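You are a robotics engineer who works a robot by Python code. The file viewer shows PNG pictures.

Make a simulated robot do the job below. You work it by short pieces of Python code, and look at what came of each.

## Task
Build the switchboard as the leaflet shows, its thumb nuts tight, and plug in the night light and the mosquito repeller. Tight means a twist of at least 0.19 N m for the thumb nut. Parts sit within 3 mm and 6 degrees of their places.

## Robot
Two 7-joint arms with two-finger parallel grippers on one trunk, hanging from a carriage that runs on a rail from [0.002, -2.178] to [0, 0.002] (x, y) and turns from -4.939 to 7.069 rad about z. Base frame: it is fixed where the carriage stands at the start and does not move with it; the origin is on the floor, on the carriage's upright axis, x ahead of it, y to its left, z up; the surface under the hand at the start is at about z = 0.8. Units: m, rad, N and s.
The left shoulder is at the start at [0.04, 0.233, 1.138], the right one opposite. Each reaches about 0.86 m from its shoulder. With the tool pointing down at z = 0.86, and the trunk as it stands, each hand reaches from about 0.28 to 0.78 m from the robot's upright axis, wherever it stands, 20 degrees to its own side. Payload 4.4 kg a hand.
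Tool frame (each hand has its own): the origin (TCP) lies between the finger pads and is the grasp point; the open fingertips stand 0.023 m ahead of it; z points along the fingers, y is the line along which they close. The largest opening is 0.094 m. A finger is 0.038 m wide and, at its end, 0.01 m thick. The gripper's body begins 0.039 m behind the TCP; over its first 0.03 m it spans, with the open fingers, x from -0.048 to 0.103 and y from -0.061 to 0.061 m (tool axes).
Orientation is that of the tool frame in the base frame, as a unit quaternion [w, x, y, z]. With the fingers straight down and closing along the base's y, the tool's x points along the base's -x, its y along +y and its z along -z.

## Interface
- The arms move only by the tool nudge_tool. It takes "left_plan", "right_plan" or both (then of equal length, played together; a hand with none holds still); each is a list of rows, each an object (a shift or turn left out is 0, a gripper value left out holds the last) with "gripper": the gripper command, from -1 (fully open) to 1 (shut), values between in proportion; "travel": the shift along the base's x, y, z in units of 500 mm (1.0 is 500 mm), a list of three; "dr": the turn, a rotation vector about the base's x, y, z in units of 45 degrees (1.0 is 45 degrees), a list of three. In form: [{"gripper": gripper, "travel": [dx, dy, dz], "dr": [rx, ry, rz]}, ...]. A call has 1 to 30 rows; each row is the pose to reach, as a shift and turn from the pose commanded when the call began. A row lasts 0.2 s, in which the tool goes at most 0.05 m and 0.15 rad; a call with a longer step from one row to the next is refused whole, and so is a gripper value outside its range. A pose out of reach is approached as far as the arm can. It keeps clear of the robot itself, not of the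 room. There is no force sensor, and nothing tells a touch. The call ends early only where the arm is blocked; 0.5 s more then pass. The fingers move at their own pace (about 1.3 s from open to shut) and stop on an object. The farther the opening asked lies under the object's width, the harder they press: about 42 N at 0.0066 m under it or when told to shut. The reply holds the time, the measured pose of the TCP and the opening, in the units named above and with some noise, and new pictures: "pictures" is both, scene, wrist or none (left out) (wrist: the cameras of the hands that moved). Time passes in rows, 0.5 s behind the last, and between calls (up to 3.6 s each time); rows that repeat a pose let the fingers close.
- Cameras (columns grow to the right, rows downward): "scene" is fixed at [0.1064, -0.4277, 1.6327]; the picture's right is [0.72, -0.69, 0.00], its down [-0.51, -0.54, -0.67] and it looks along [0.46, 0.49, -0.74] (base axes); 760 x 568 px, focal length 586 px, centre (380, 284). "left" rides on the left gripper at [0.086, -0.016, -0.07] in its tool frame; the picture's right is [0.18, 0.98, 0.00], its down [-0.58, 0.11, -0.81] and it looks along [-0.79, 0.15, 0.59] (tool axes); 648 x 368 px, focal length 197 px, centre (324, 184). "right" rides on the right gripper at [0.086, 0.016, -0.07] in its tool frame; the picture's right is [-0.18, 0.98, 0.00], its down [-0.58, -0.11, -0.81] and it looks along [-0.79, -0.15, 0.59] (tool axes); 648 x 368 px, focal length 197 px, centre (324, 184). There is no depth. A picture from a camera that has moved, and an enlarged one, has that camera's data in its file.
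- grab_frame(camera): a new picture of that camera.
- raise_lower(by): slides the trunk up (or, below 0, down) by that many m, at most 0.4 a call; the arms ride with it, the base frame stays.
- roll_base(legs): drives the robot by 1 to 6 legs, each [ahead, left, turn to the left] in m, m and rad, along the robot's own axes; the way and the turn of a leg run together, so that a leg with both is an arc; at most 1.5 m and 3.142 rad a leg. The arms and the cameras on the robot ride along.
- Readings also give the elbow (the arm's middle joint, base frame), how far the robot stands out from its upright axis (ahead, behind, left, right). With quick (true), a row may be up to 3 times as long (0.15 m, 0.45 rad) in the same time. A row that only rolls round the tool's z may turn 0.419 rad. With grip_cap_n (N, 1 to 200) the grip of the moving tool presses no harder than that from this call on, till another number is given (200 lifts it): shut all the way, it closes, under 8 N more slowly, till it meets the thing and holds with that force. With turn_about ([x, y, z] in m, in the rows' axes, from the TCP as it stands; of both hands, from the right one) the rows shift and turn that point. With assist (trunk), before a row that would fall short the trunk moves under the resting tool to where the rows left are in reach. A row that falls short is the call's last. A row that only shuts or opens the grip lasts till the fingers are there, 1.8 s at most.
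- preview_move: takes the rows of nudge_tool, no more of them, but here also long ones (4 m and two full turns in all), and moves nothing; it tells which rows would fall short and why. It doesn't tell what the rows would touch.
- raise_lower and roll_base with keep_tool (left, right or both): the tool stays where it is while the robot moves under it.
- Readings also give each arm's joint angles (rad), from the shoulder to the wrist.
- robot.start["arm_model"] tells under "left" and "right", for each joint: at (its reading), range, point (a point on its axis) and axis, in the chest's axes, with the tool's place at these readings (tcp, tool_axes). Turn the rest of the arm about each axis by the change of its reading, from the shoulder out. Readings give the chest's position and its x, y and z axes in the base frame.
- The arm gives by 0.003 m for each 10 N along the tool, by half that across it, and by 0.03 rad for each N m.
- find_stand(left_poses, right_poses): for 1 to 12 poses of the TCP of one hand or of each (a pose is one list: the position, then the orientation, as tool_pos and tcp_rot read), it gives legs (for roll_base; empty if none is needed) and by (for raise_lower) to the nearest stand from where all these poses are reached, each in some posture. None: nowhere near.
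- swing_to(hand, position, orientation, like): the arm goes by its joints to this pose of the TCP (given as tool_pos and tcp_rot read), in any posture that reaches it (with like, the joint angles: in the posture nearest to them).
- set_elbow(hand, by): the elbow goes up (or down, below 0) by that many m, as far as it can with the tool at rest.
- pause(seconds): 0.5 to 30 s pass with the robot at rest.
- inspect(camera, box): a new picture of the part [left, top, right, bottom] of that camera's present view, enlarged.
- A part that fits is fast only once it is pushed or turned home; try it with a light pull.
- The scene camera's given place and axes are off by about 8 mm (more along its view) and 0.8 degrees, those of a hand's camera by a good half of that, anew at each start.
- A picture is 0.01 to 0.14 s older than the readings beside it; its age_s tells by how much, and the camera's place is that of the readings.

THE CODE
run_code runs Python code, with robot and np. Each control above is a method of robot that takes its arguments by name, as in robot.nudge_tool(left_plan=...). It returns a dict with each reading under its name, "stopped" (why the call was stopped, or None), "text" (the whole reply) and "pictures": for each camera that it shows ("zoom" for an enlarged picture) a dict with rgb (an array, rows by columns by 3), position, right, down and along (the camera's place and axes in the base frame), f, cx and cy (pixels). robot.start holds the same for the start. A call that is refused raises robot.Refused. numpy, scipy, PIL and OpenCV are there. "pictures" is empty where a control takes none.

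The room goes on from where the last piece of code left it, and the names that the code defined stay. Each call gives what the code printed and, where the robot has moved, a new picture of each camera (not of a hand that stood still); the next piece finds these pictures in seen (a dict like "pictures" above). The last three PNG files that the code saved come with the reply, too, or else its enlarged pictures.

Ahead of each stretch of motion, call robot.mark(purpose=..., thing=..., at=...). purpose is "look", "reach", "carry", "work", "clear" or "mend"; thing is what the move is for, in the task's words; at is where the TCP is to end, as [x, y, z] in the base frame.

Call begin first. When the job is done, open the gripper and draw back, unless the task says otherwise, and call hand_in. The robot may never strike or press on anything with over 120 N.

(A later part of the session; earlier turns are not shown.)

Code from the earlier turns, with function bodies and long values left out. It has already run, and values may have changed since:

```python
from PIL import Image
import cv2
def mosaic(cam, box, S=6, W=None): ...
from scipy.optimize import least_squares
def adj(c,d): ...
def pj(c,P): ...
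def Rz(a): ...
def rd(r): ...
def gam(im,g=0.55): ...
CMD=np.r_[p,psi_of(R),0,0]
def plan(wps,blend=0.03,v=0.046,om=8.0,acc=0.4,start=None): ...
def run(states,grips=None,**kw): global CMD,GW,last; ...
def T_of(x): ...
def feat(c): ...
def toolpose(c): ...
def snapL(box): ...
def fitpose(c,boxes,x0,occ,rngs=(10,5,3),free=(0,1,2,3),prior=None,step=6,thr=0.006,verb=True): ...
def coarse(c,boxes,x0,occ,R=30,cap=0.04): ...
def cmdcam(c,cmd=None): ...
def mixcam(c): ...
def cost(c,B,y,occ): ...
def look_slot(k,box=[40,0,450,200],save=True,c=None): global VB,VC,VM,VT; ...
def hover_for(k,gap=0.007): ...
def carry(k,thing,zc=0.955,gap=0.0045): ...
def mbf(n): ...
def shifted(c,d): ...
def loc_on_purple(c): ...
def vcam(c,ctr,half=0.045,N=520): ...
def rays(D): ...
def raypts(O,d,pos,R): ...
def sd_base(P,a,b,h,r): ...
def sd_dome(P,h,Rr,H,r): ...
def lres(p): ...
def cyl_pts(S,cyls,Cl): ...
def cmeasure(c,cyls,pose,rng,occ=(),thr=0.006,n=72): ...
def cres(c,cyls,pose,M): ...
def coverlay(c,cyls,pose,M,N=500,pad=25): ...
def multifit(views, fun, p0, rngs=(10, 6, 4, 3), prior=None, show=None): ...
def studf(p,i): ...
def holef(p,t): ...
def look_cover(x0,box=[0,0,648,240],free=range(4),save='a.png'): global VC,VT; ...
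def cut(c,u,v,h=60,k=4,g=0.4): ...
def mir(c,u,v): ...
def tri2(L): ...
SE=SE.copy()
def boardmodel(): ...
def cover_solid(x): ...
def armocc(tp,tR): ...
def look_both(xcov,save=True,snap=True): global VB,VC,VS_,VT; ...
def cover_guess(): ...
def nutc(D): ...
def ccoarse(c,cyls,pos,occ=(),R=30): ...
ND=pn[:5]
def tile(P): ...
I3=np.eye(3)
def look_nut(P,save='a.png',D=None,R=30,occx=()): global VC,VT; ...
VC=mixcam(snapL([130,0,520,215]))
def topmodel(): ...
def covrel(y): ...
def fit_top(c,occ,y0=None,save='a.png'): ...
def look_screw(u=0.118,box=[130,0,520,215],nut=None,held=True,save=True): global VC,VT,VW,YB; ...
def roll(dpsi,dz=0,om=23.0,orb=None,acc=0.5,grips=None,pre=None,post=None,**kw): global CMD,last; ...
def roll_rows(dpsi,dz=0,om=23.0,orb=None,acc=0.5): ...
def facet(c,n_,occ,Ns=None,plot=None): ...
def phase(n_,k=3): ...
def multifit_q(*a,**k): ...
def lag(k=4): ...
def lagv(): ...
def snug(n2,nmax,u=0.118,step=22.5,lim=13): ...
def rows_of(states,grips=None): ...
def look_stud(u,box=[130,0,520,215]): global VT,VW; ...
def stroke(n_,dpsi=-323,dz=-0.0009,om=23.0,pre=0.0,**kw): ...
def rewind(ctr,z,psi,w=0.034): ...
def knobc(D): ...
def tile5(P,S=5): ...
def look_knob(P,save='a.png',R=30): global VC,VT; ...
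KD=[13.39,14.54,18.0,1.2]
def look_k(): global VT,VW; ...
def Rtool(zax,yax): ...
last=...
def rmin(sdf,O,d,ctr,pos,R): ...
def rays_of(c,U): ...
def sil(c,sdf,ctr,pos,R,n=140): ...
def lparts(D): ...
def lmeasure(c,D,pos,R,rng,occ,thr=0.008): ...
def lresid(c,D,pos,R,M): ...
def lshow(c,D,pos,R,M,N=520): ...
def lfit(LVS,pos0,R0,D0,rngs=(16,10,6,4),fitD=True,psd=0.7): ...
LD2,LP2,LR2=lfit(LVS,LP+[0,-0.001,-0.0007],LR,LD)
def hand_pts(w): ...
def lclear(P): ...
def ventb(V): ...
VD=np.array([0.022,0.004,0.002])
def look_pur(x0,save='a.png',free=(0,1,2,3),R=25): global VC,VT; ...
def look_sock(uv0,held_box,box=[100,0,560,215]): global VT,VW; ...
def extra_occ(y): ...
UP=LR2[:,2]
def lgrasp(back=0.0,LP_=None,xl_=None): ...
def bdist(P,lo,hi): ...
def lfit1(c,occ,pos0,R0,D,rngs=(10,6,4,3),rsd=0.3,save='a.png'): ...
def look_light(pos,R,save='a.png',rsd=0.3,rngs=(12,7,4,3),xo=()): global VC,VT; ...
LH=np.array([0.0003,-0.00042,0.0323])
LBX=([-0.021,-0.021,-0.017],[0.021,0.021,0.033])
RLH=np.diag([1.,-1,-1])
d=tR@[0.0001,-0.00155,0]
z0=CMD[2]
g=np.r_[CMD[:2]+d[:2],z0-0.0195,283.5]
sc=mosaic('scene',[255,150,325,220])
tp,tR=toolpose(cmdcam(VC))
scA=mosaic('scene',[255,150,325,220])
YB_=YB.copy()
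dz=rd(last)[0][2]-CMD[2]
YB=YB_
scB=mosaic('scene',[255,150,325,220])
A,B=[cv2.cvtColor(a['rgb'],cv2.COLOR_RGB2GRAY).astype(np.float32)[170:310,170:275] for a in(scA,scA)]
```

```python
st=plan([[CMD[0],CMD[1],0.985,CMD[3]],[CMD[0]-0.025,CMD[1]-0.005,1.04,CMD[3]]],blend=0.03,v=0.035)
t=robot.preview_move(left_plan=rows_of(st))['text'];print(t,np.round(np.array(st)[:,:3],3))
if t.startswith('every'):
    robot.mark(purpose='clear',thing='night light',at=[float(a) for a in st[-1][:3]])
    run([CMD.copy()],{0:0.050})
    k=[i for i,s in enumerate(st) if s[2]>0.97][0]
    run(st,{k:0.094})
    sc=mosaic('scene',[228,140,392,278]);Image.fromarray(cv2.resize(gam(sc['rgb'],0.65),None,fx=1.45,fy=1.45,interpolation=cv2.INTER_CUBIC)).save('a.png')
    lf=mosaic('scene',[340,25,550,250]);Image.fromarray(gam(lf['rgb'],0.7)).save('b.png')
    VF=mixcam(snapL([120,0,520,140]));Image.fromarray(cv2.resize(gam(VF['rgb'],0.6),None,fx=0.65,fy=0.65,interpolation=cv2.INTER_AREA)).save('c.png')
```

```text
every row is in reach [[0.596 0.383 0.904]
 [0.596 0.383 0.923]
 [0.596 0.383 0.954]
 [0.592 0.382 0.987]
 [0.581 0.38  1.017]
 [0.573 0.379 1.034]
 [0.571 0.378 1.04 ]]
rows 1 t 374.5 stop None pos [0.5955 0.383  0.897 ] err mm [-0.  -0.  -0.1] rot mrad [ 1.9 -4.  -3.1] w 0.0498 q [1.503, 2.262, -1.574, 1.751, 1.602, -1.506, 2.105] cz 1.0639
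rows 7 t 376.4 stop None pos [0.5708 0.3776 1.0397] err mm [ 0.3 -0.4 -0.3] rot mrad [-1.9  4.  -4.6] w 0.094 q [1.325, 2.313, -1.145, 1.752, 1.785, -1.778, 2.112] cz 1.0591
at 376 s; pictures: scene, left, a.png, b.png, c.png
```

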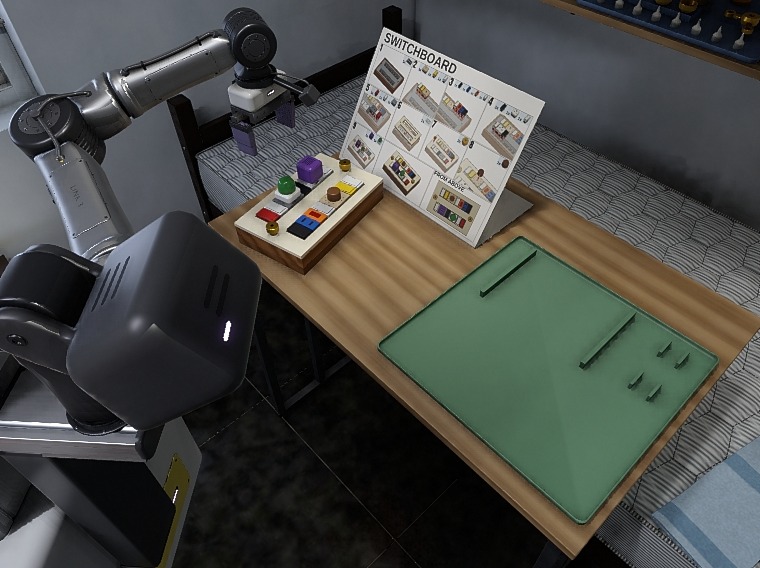

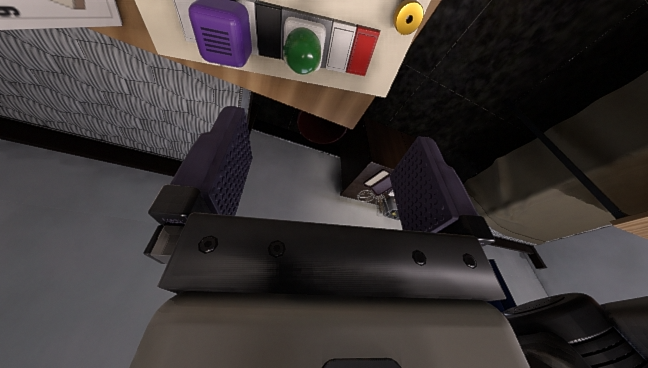

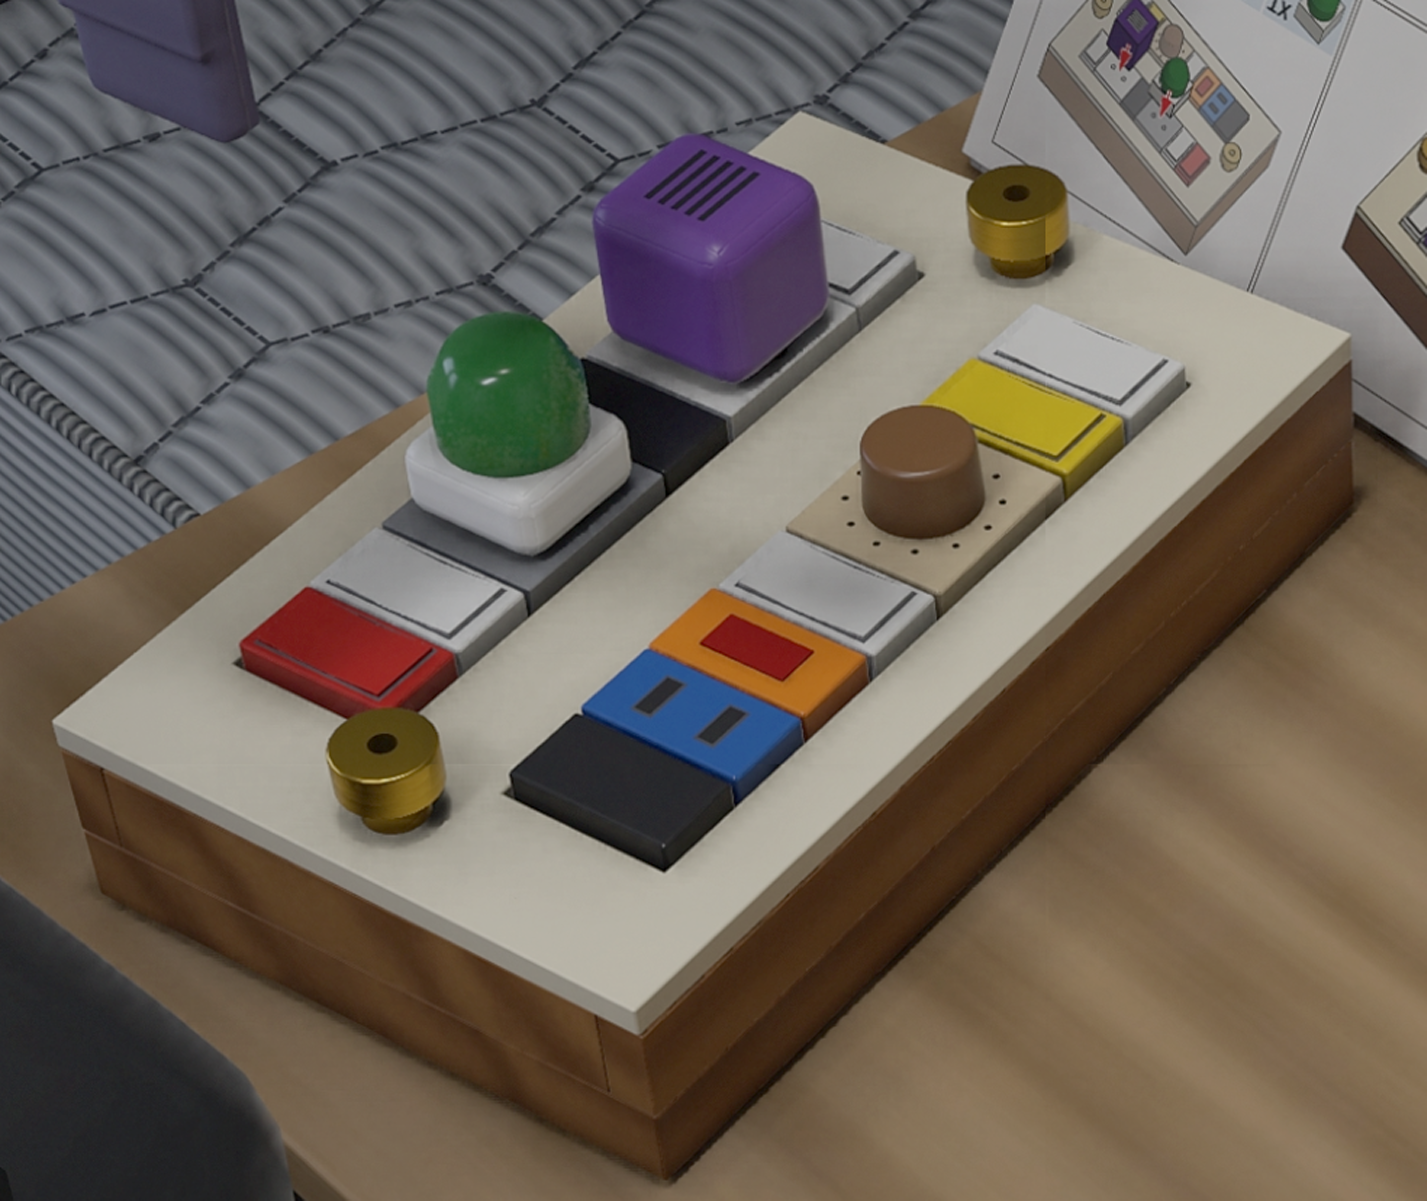

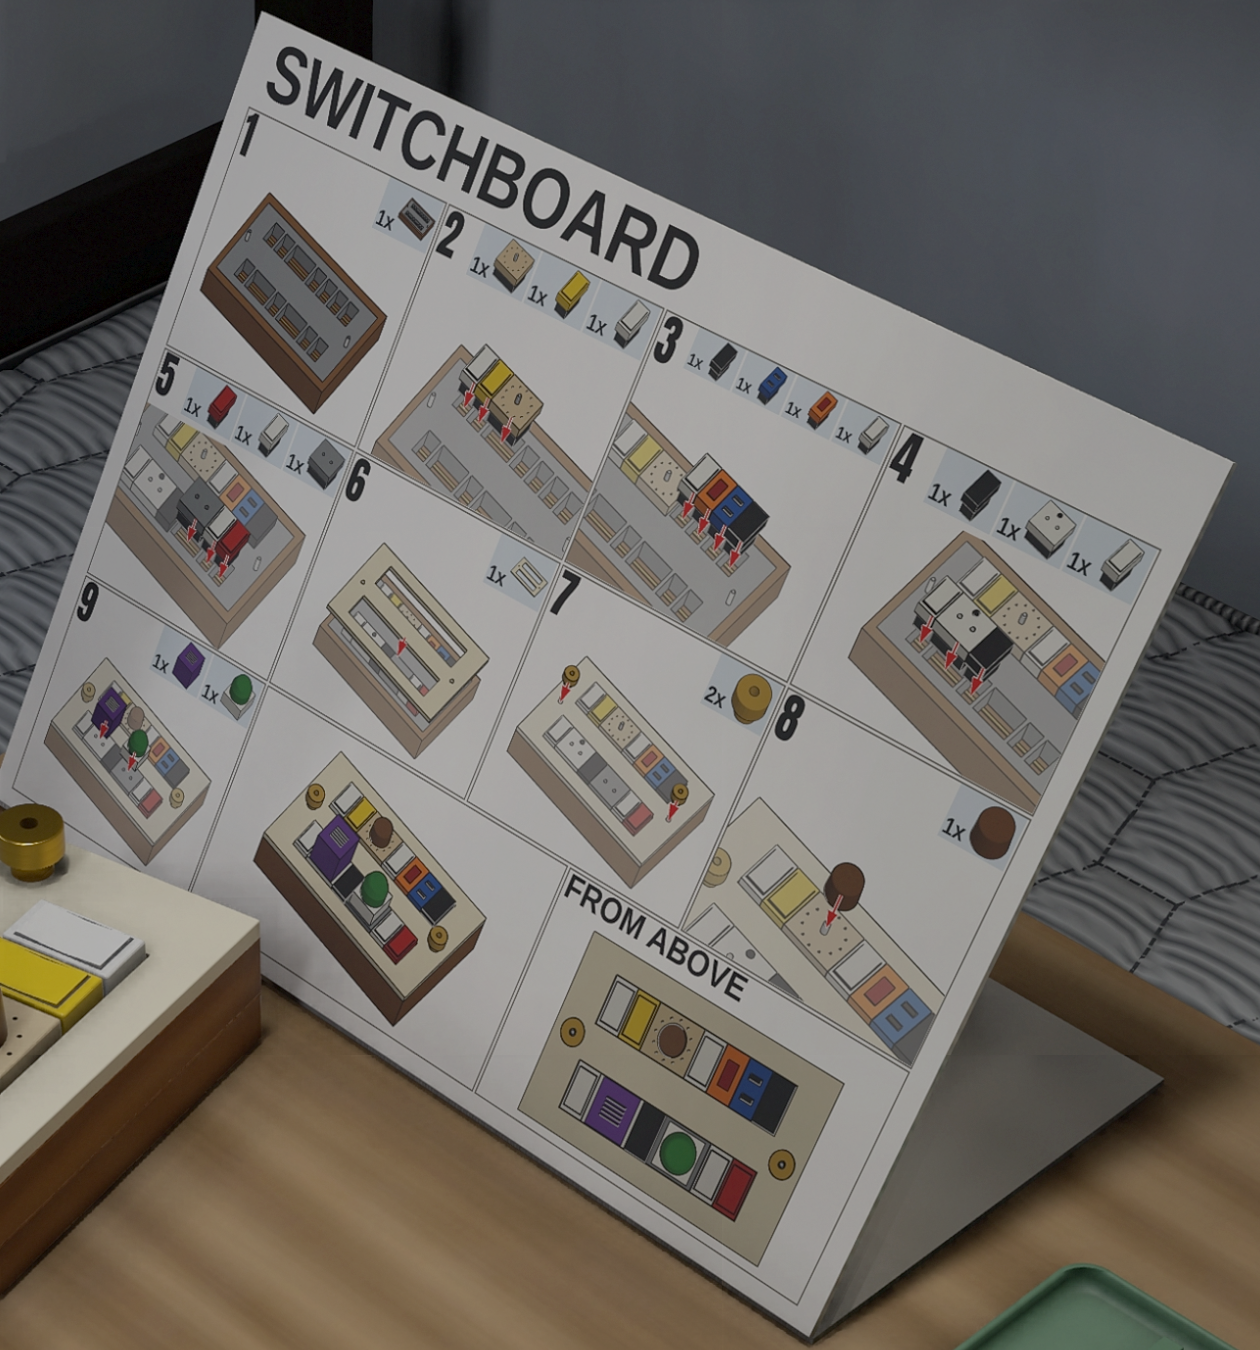

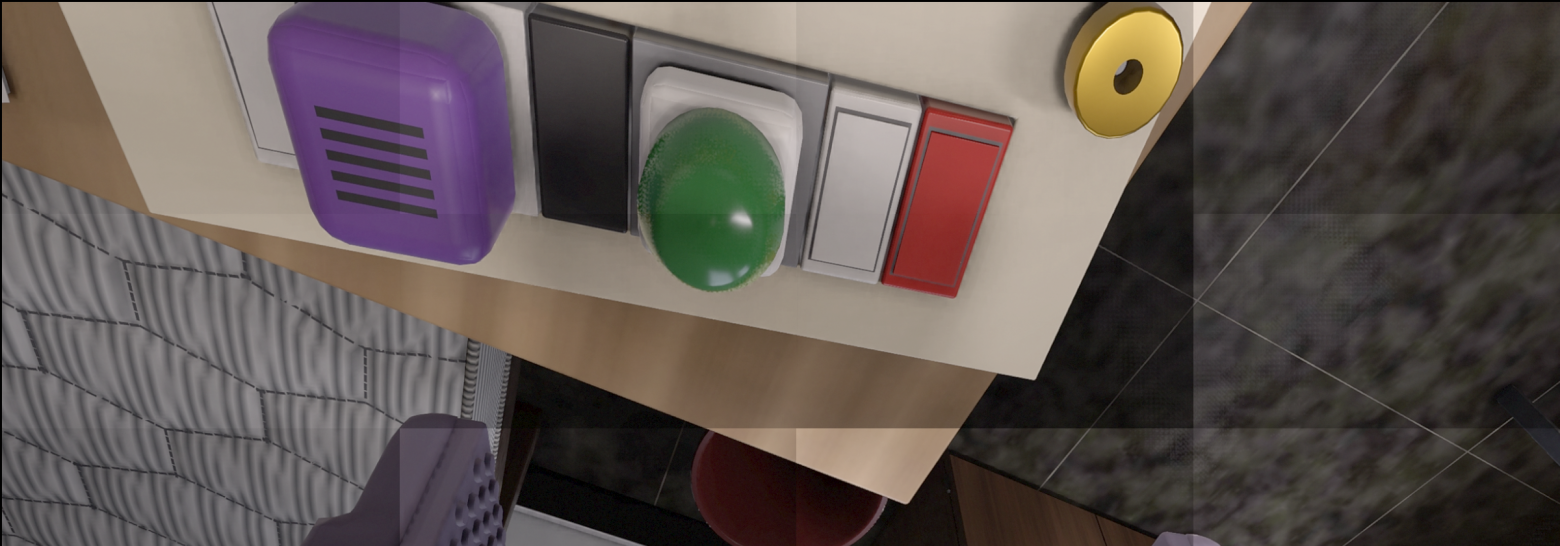

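```python
s2=adj(sc,SE);feat(s2);y=np.array([0.6280,0.3500,0.8477,193.45,0,0]);B=topmodel()
oc=lambda y:cover_solid(covrel(y))+extra_occ(y)+[(*T_of(y),[0.004,-0.061,0.014],[0.046,-0.019,0.063])]
y[:3]=coarse(s2,B,y,oc(y),R=16)[:3];y,M=fitpose(s2,B,y,oc(y),rngs=(5,3,3),free=(0,1,3),step=4);pb,Rb=T_of(y);print(y)
for n,u in(('near nut',0.118),('far nut',-0.118)):
    P0=pb+Rb@[u,0,0.0279];p=multifit_q([(s2,(),0)],lambda p,t:(nutc(ND),(P0+Rb@[0,p[0]*1e-3,p[1]*1e-3]-Rb@[p[0]*1e-3,0,0],I3)),[0,0],rngs=(5,3,3));print(n,'sideways, up (mm)',p*[1.41,1])
P0=pb+Rb@[-0.025,0.04,0.032];p=multifit_q([(s2,(),0)],lambda p,t:(knobc(KD),(P0+Rb@[-p[0]*1e-3,p[0]*1e-3,p[1]*1e-3],I3)),[0,0],rngs=(5,3,3));print('knob',p*[1.41,1])
xv=np.r_[pb+Rb@[-0.0502,-0.0399,0.0572],y[3],0,0];x,M=fitpose(s2,ventb(VD),xv,[],rngs=(3,2),free=(2,3),step=3,thr=0.002);print('repeller up, yaw',(x[2]-xv[2])*1e3,x[3]-xv[3])
P0=pb+Rb@[0.0248,-0.0397,0.014];Rl=Rz(y[3]+90);Dl=np.array(LD2)*1.01;M=lmeasure(s2,Dl,P0,Rl,5,[])
s=least_squares(lambda p:lresid(s2,Dl,P0+Rb@[-p[0]*1e-3,p[0]*1e-3,p[1]*1e-3],Rz(y[3]+90+p[2]),M),[0,0,0],loss='soft_l1',f_scale=0.15);print('night light sideways, up, yaw',s.x*[1.41,1,1])
a=robot.start['pictures']['scene']['rgb'];b=robot.grab_frame(camera='scene')['pictures']['scene']['rgb']
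for n,bx in(('leaflet',(slice(60,200),slice(420,520))),('tray corner',(slice(470,540),slice(540,620))),('tray corner 2',(slice(320,380),slice(360,420))),('shelf',(slice(0,70),slice(620,756)))):
    A,B_=[cv2.cvtColor(i,cv2.COLOR_RGB2GRAY).astype(np.float32)[bx] for i in(a,b)];print(n,np.round(cv2.phaseCorrelate(A,B_,cv2.createHanningWindow(A.shape[::-1],cv2.CV_32F))[0],2))
Image.fromarray(np.hstack([gam(a,0.8),gam(b,0.8)])).save('a.png')
```

```text
fit n=657 med 0.55 inl 0.72 sd [0.02 0.03 0.02]
[  0.6272   0.3518   0.8472 193.576    0.       0.    ]
near nut sideways, up (mm) [-0.3137  0.0495]
far nut sideways, up (mm) [ 0.3555 -0.58  ]
knob [-0.0251 -0.0467]
  fit n=170 med 0.16 inl 1.00 sd [0.04 0.42]
repeller up, yaw -0.936356961090401 -0.21933742627442143
night light sideways, up, yaw [ 0.4093  0.6496 -0.4687]
leaflet [0.01 0.01]
tray corner [-0.01  0.21]
tray corner 2 [ 0.01 -0.07]
shelf [0.01 0.02]
at 376 s; pictures: a.png
```

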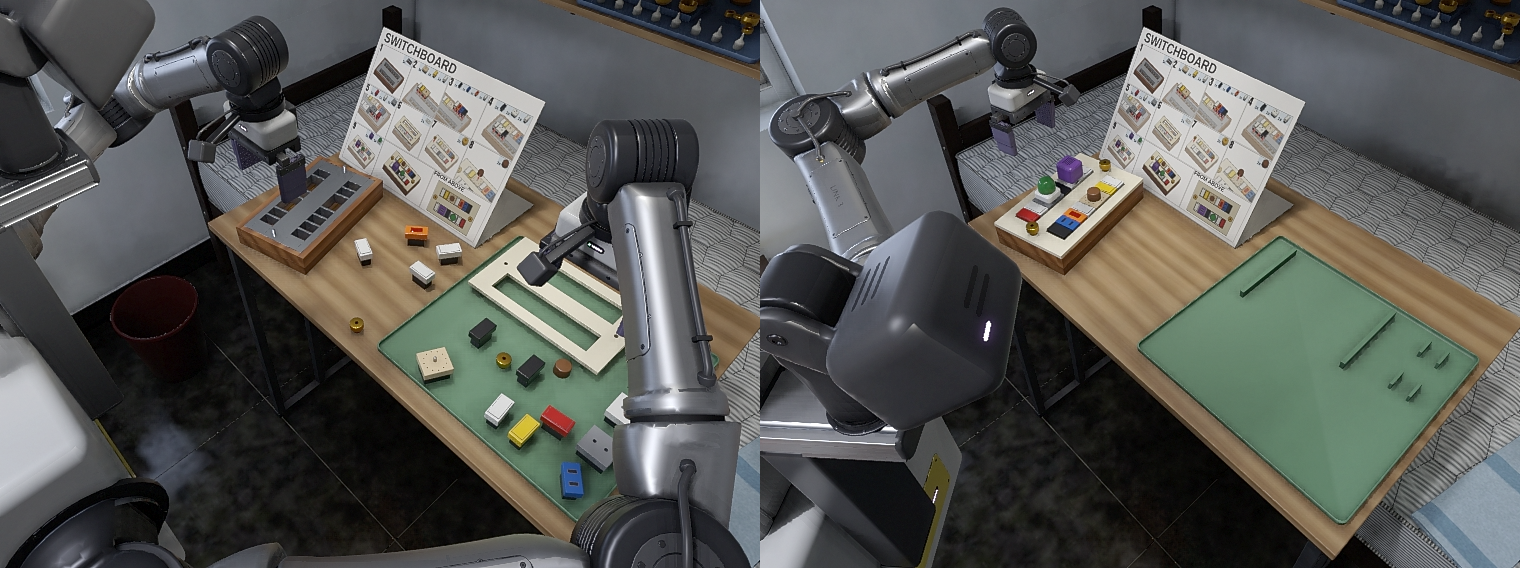

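```python
c=robot.start['pictures']['right'];u=pj(c,LP2+UP*0.02);print(u)
im=cv2.resize(gam(c['rgb'],0.6),None,fx=2.3,fy=2.3,interpolation=cv2.INTER_CUBIC)
for sdf,zc_ in lparts(LD2):
    try:
        for a in sil(c,sdf,LP2+UP*zc_,LP2,LR2,n=40)[0]: cv2.circle(im,tuple(np.int32(a*2.3)),1,(255,0,0),-1)
    except Exception as e: print(e)
Image.fromarray(im).save('a.png')
```

```text
[329.5804 139.2193]
at 376 s; pictures: a.png
```

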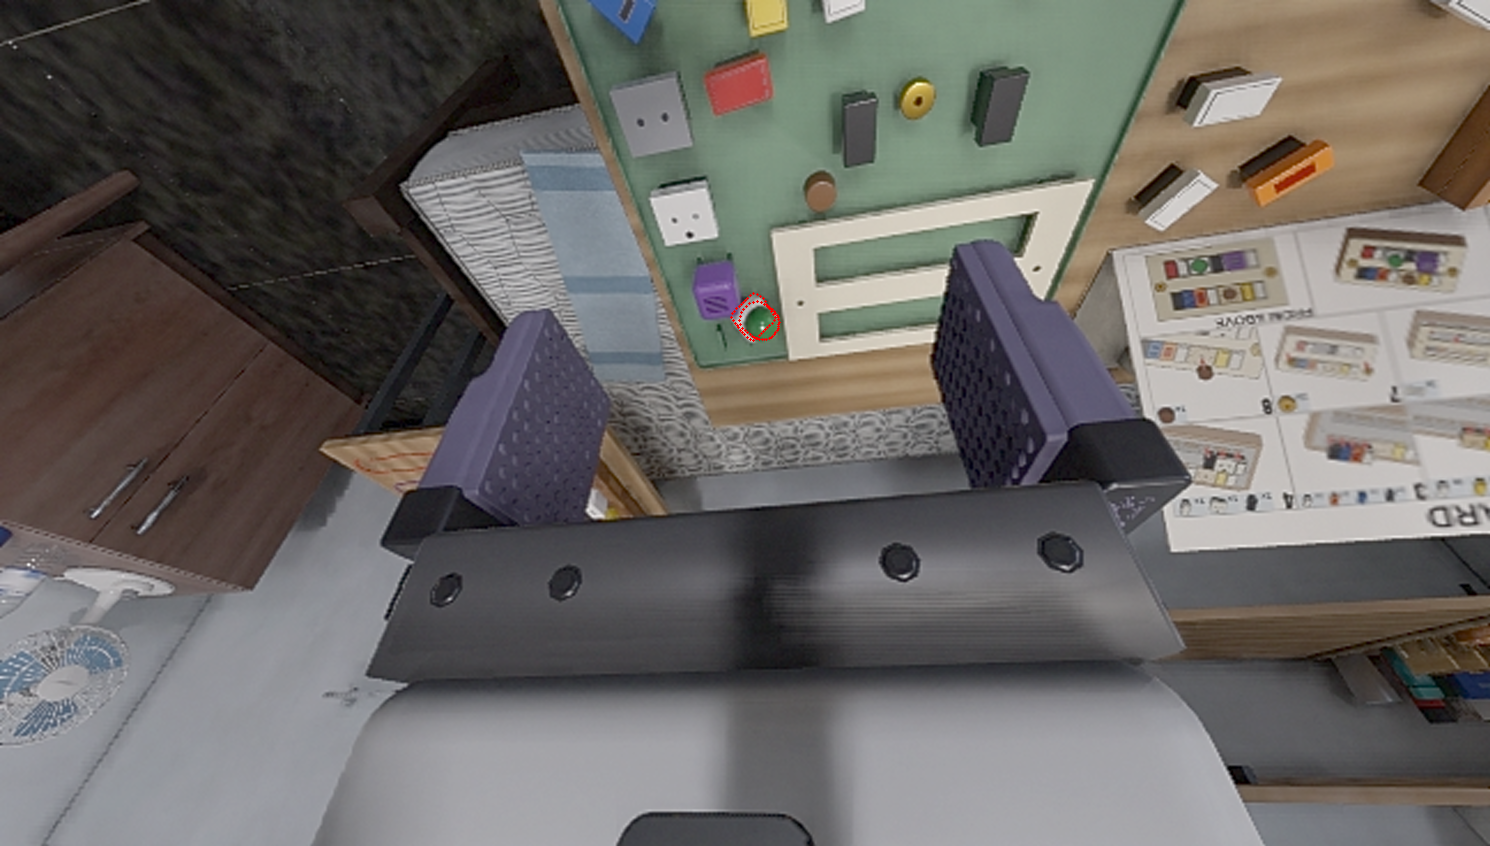

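Request:
hand_in()

```text
Handed in.
```

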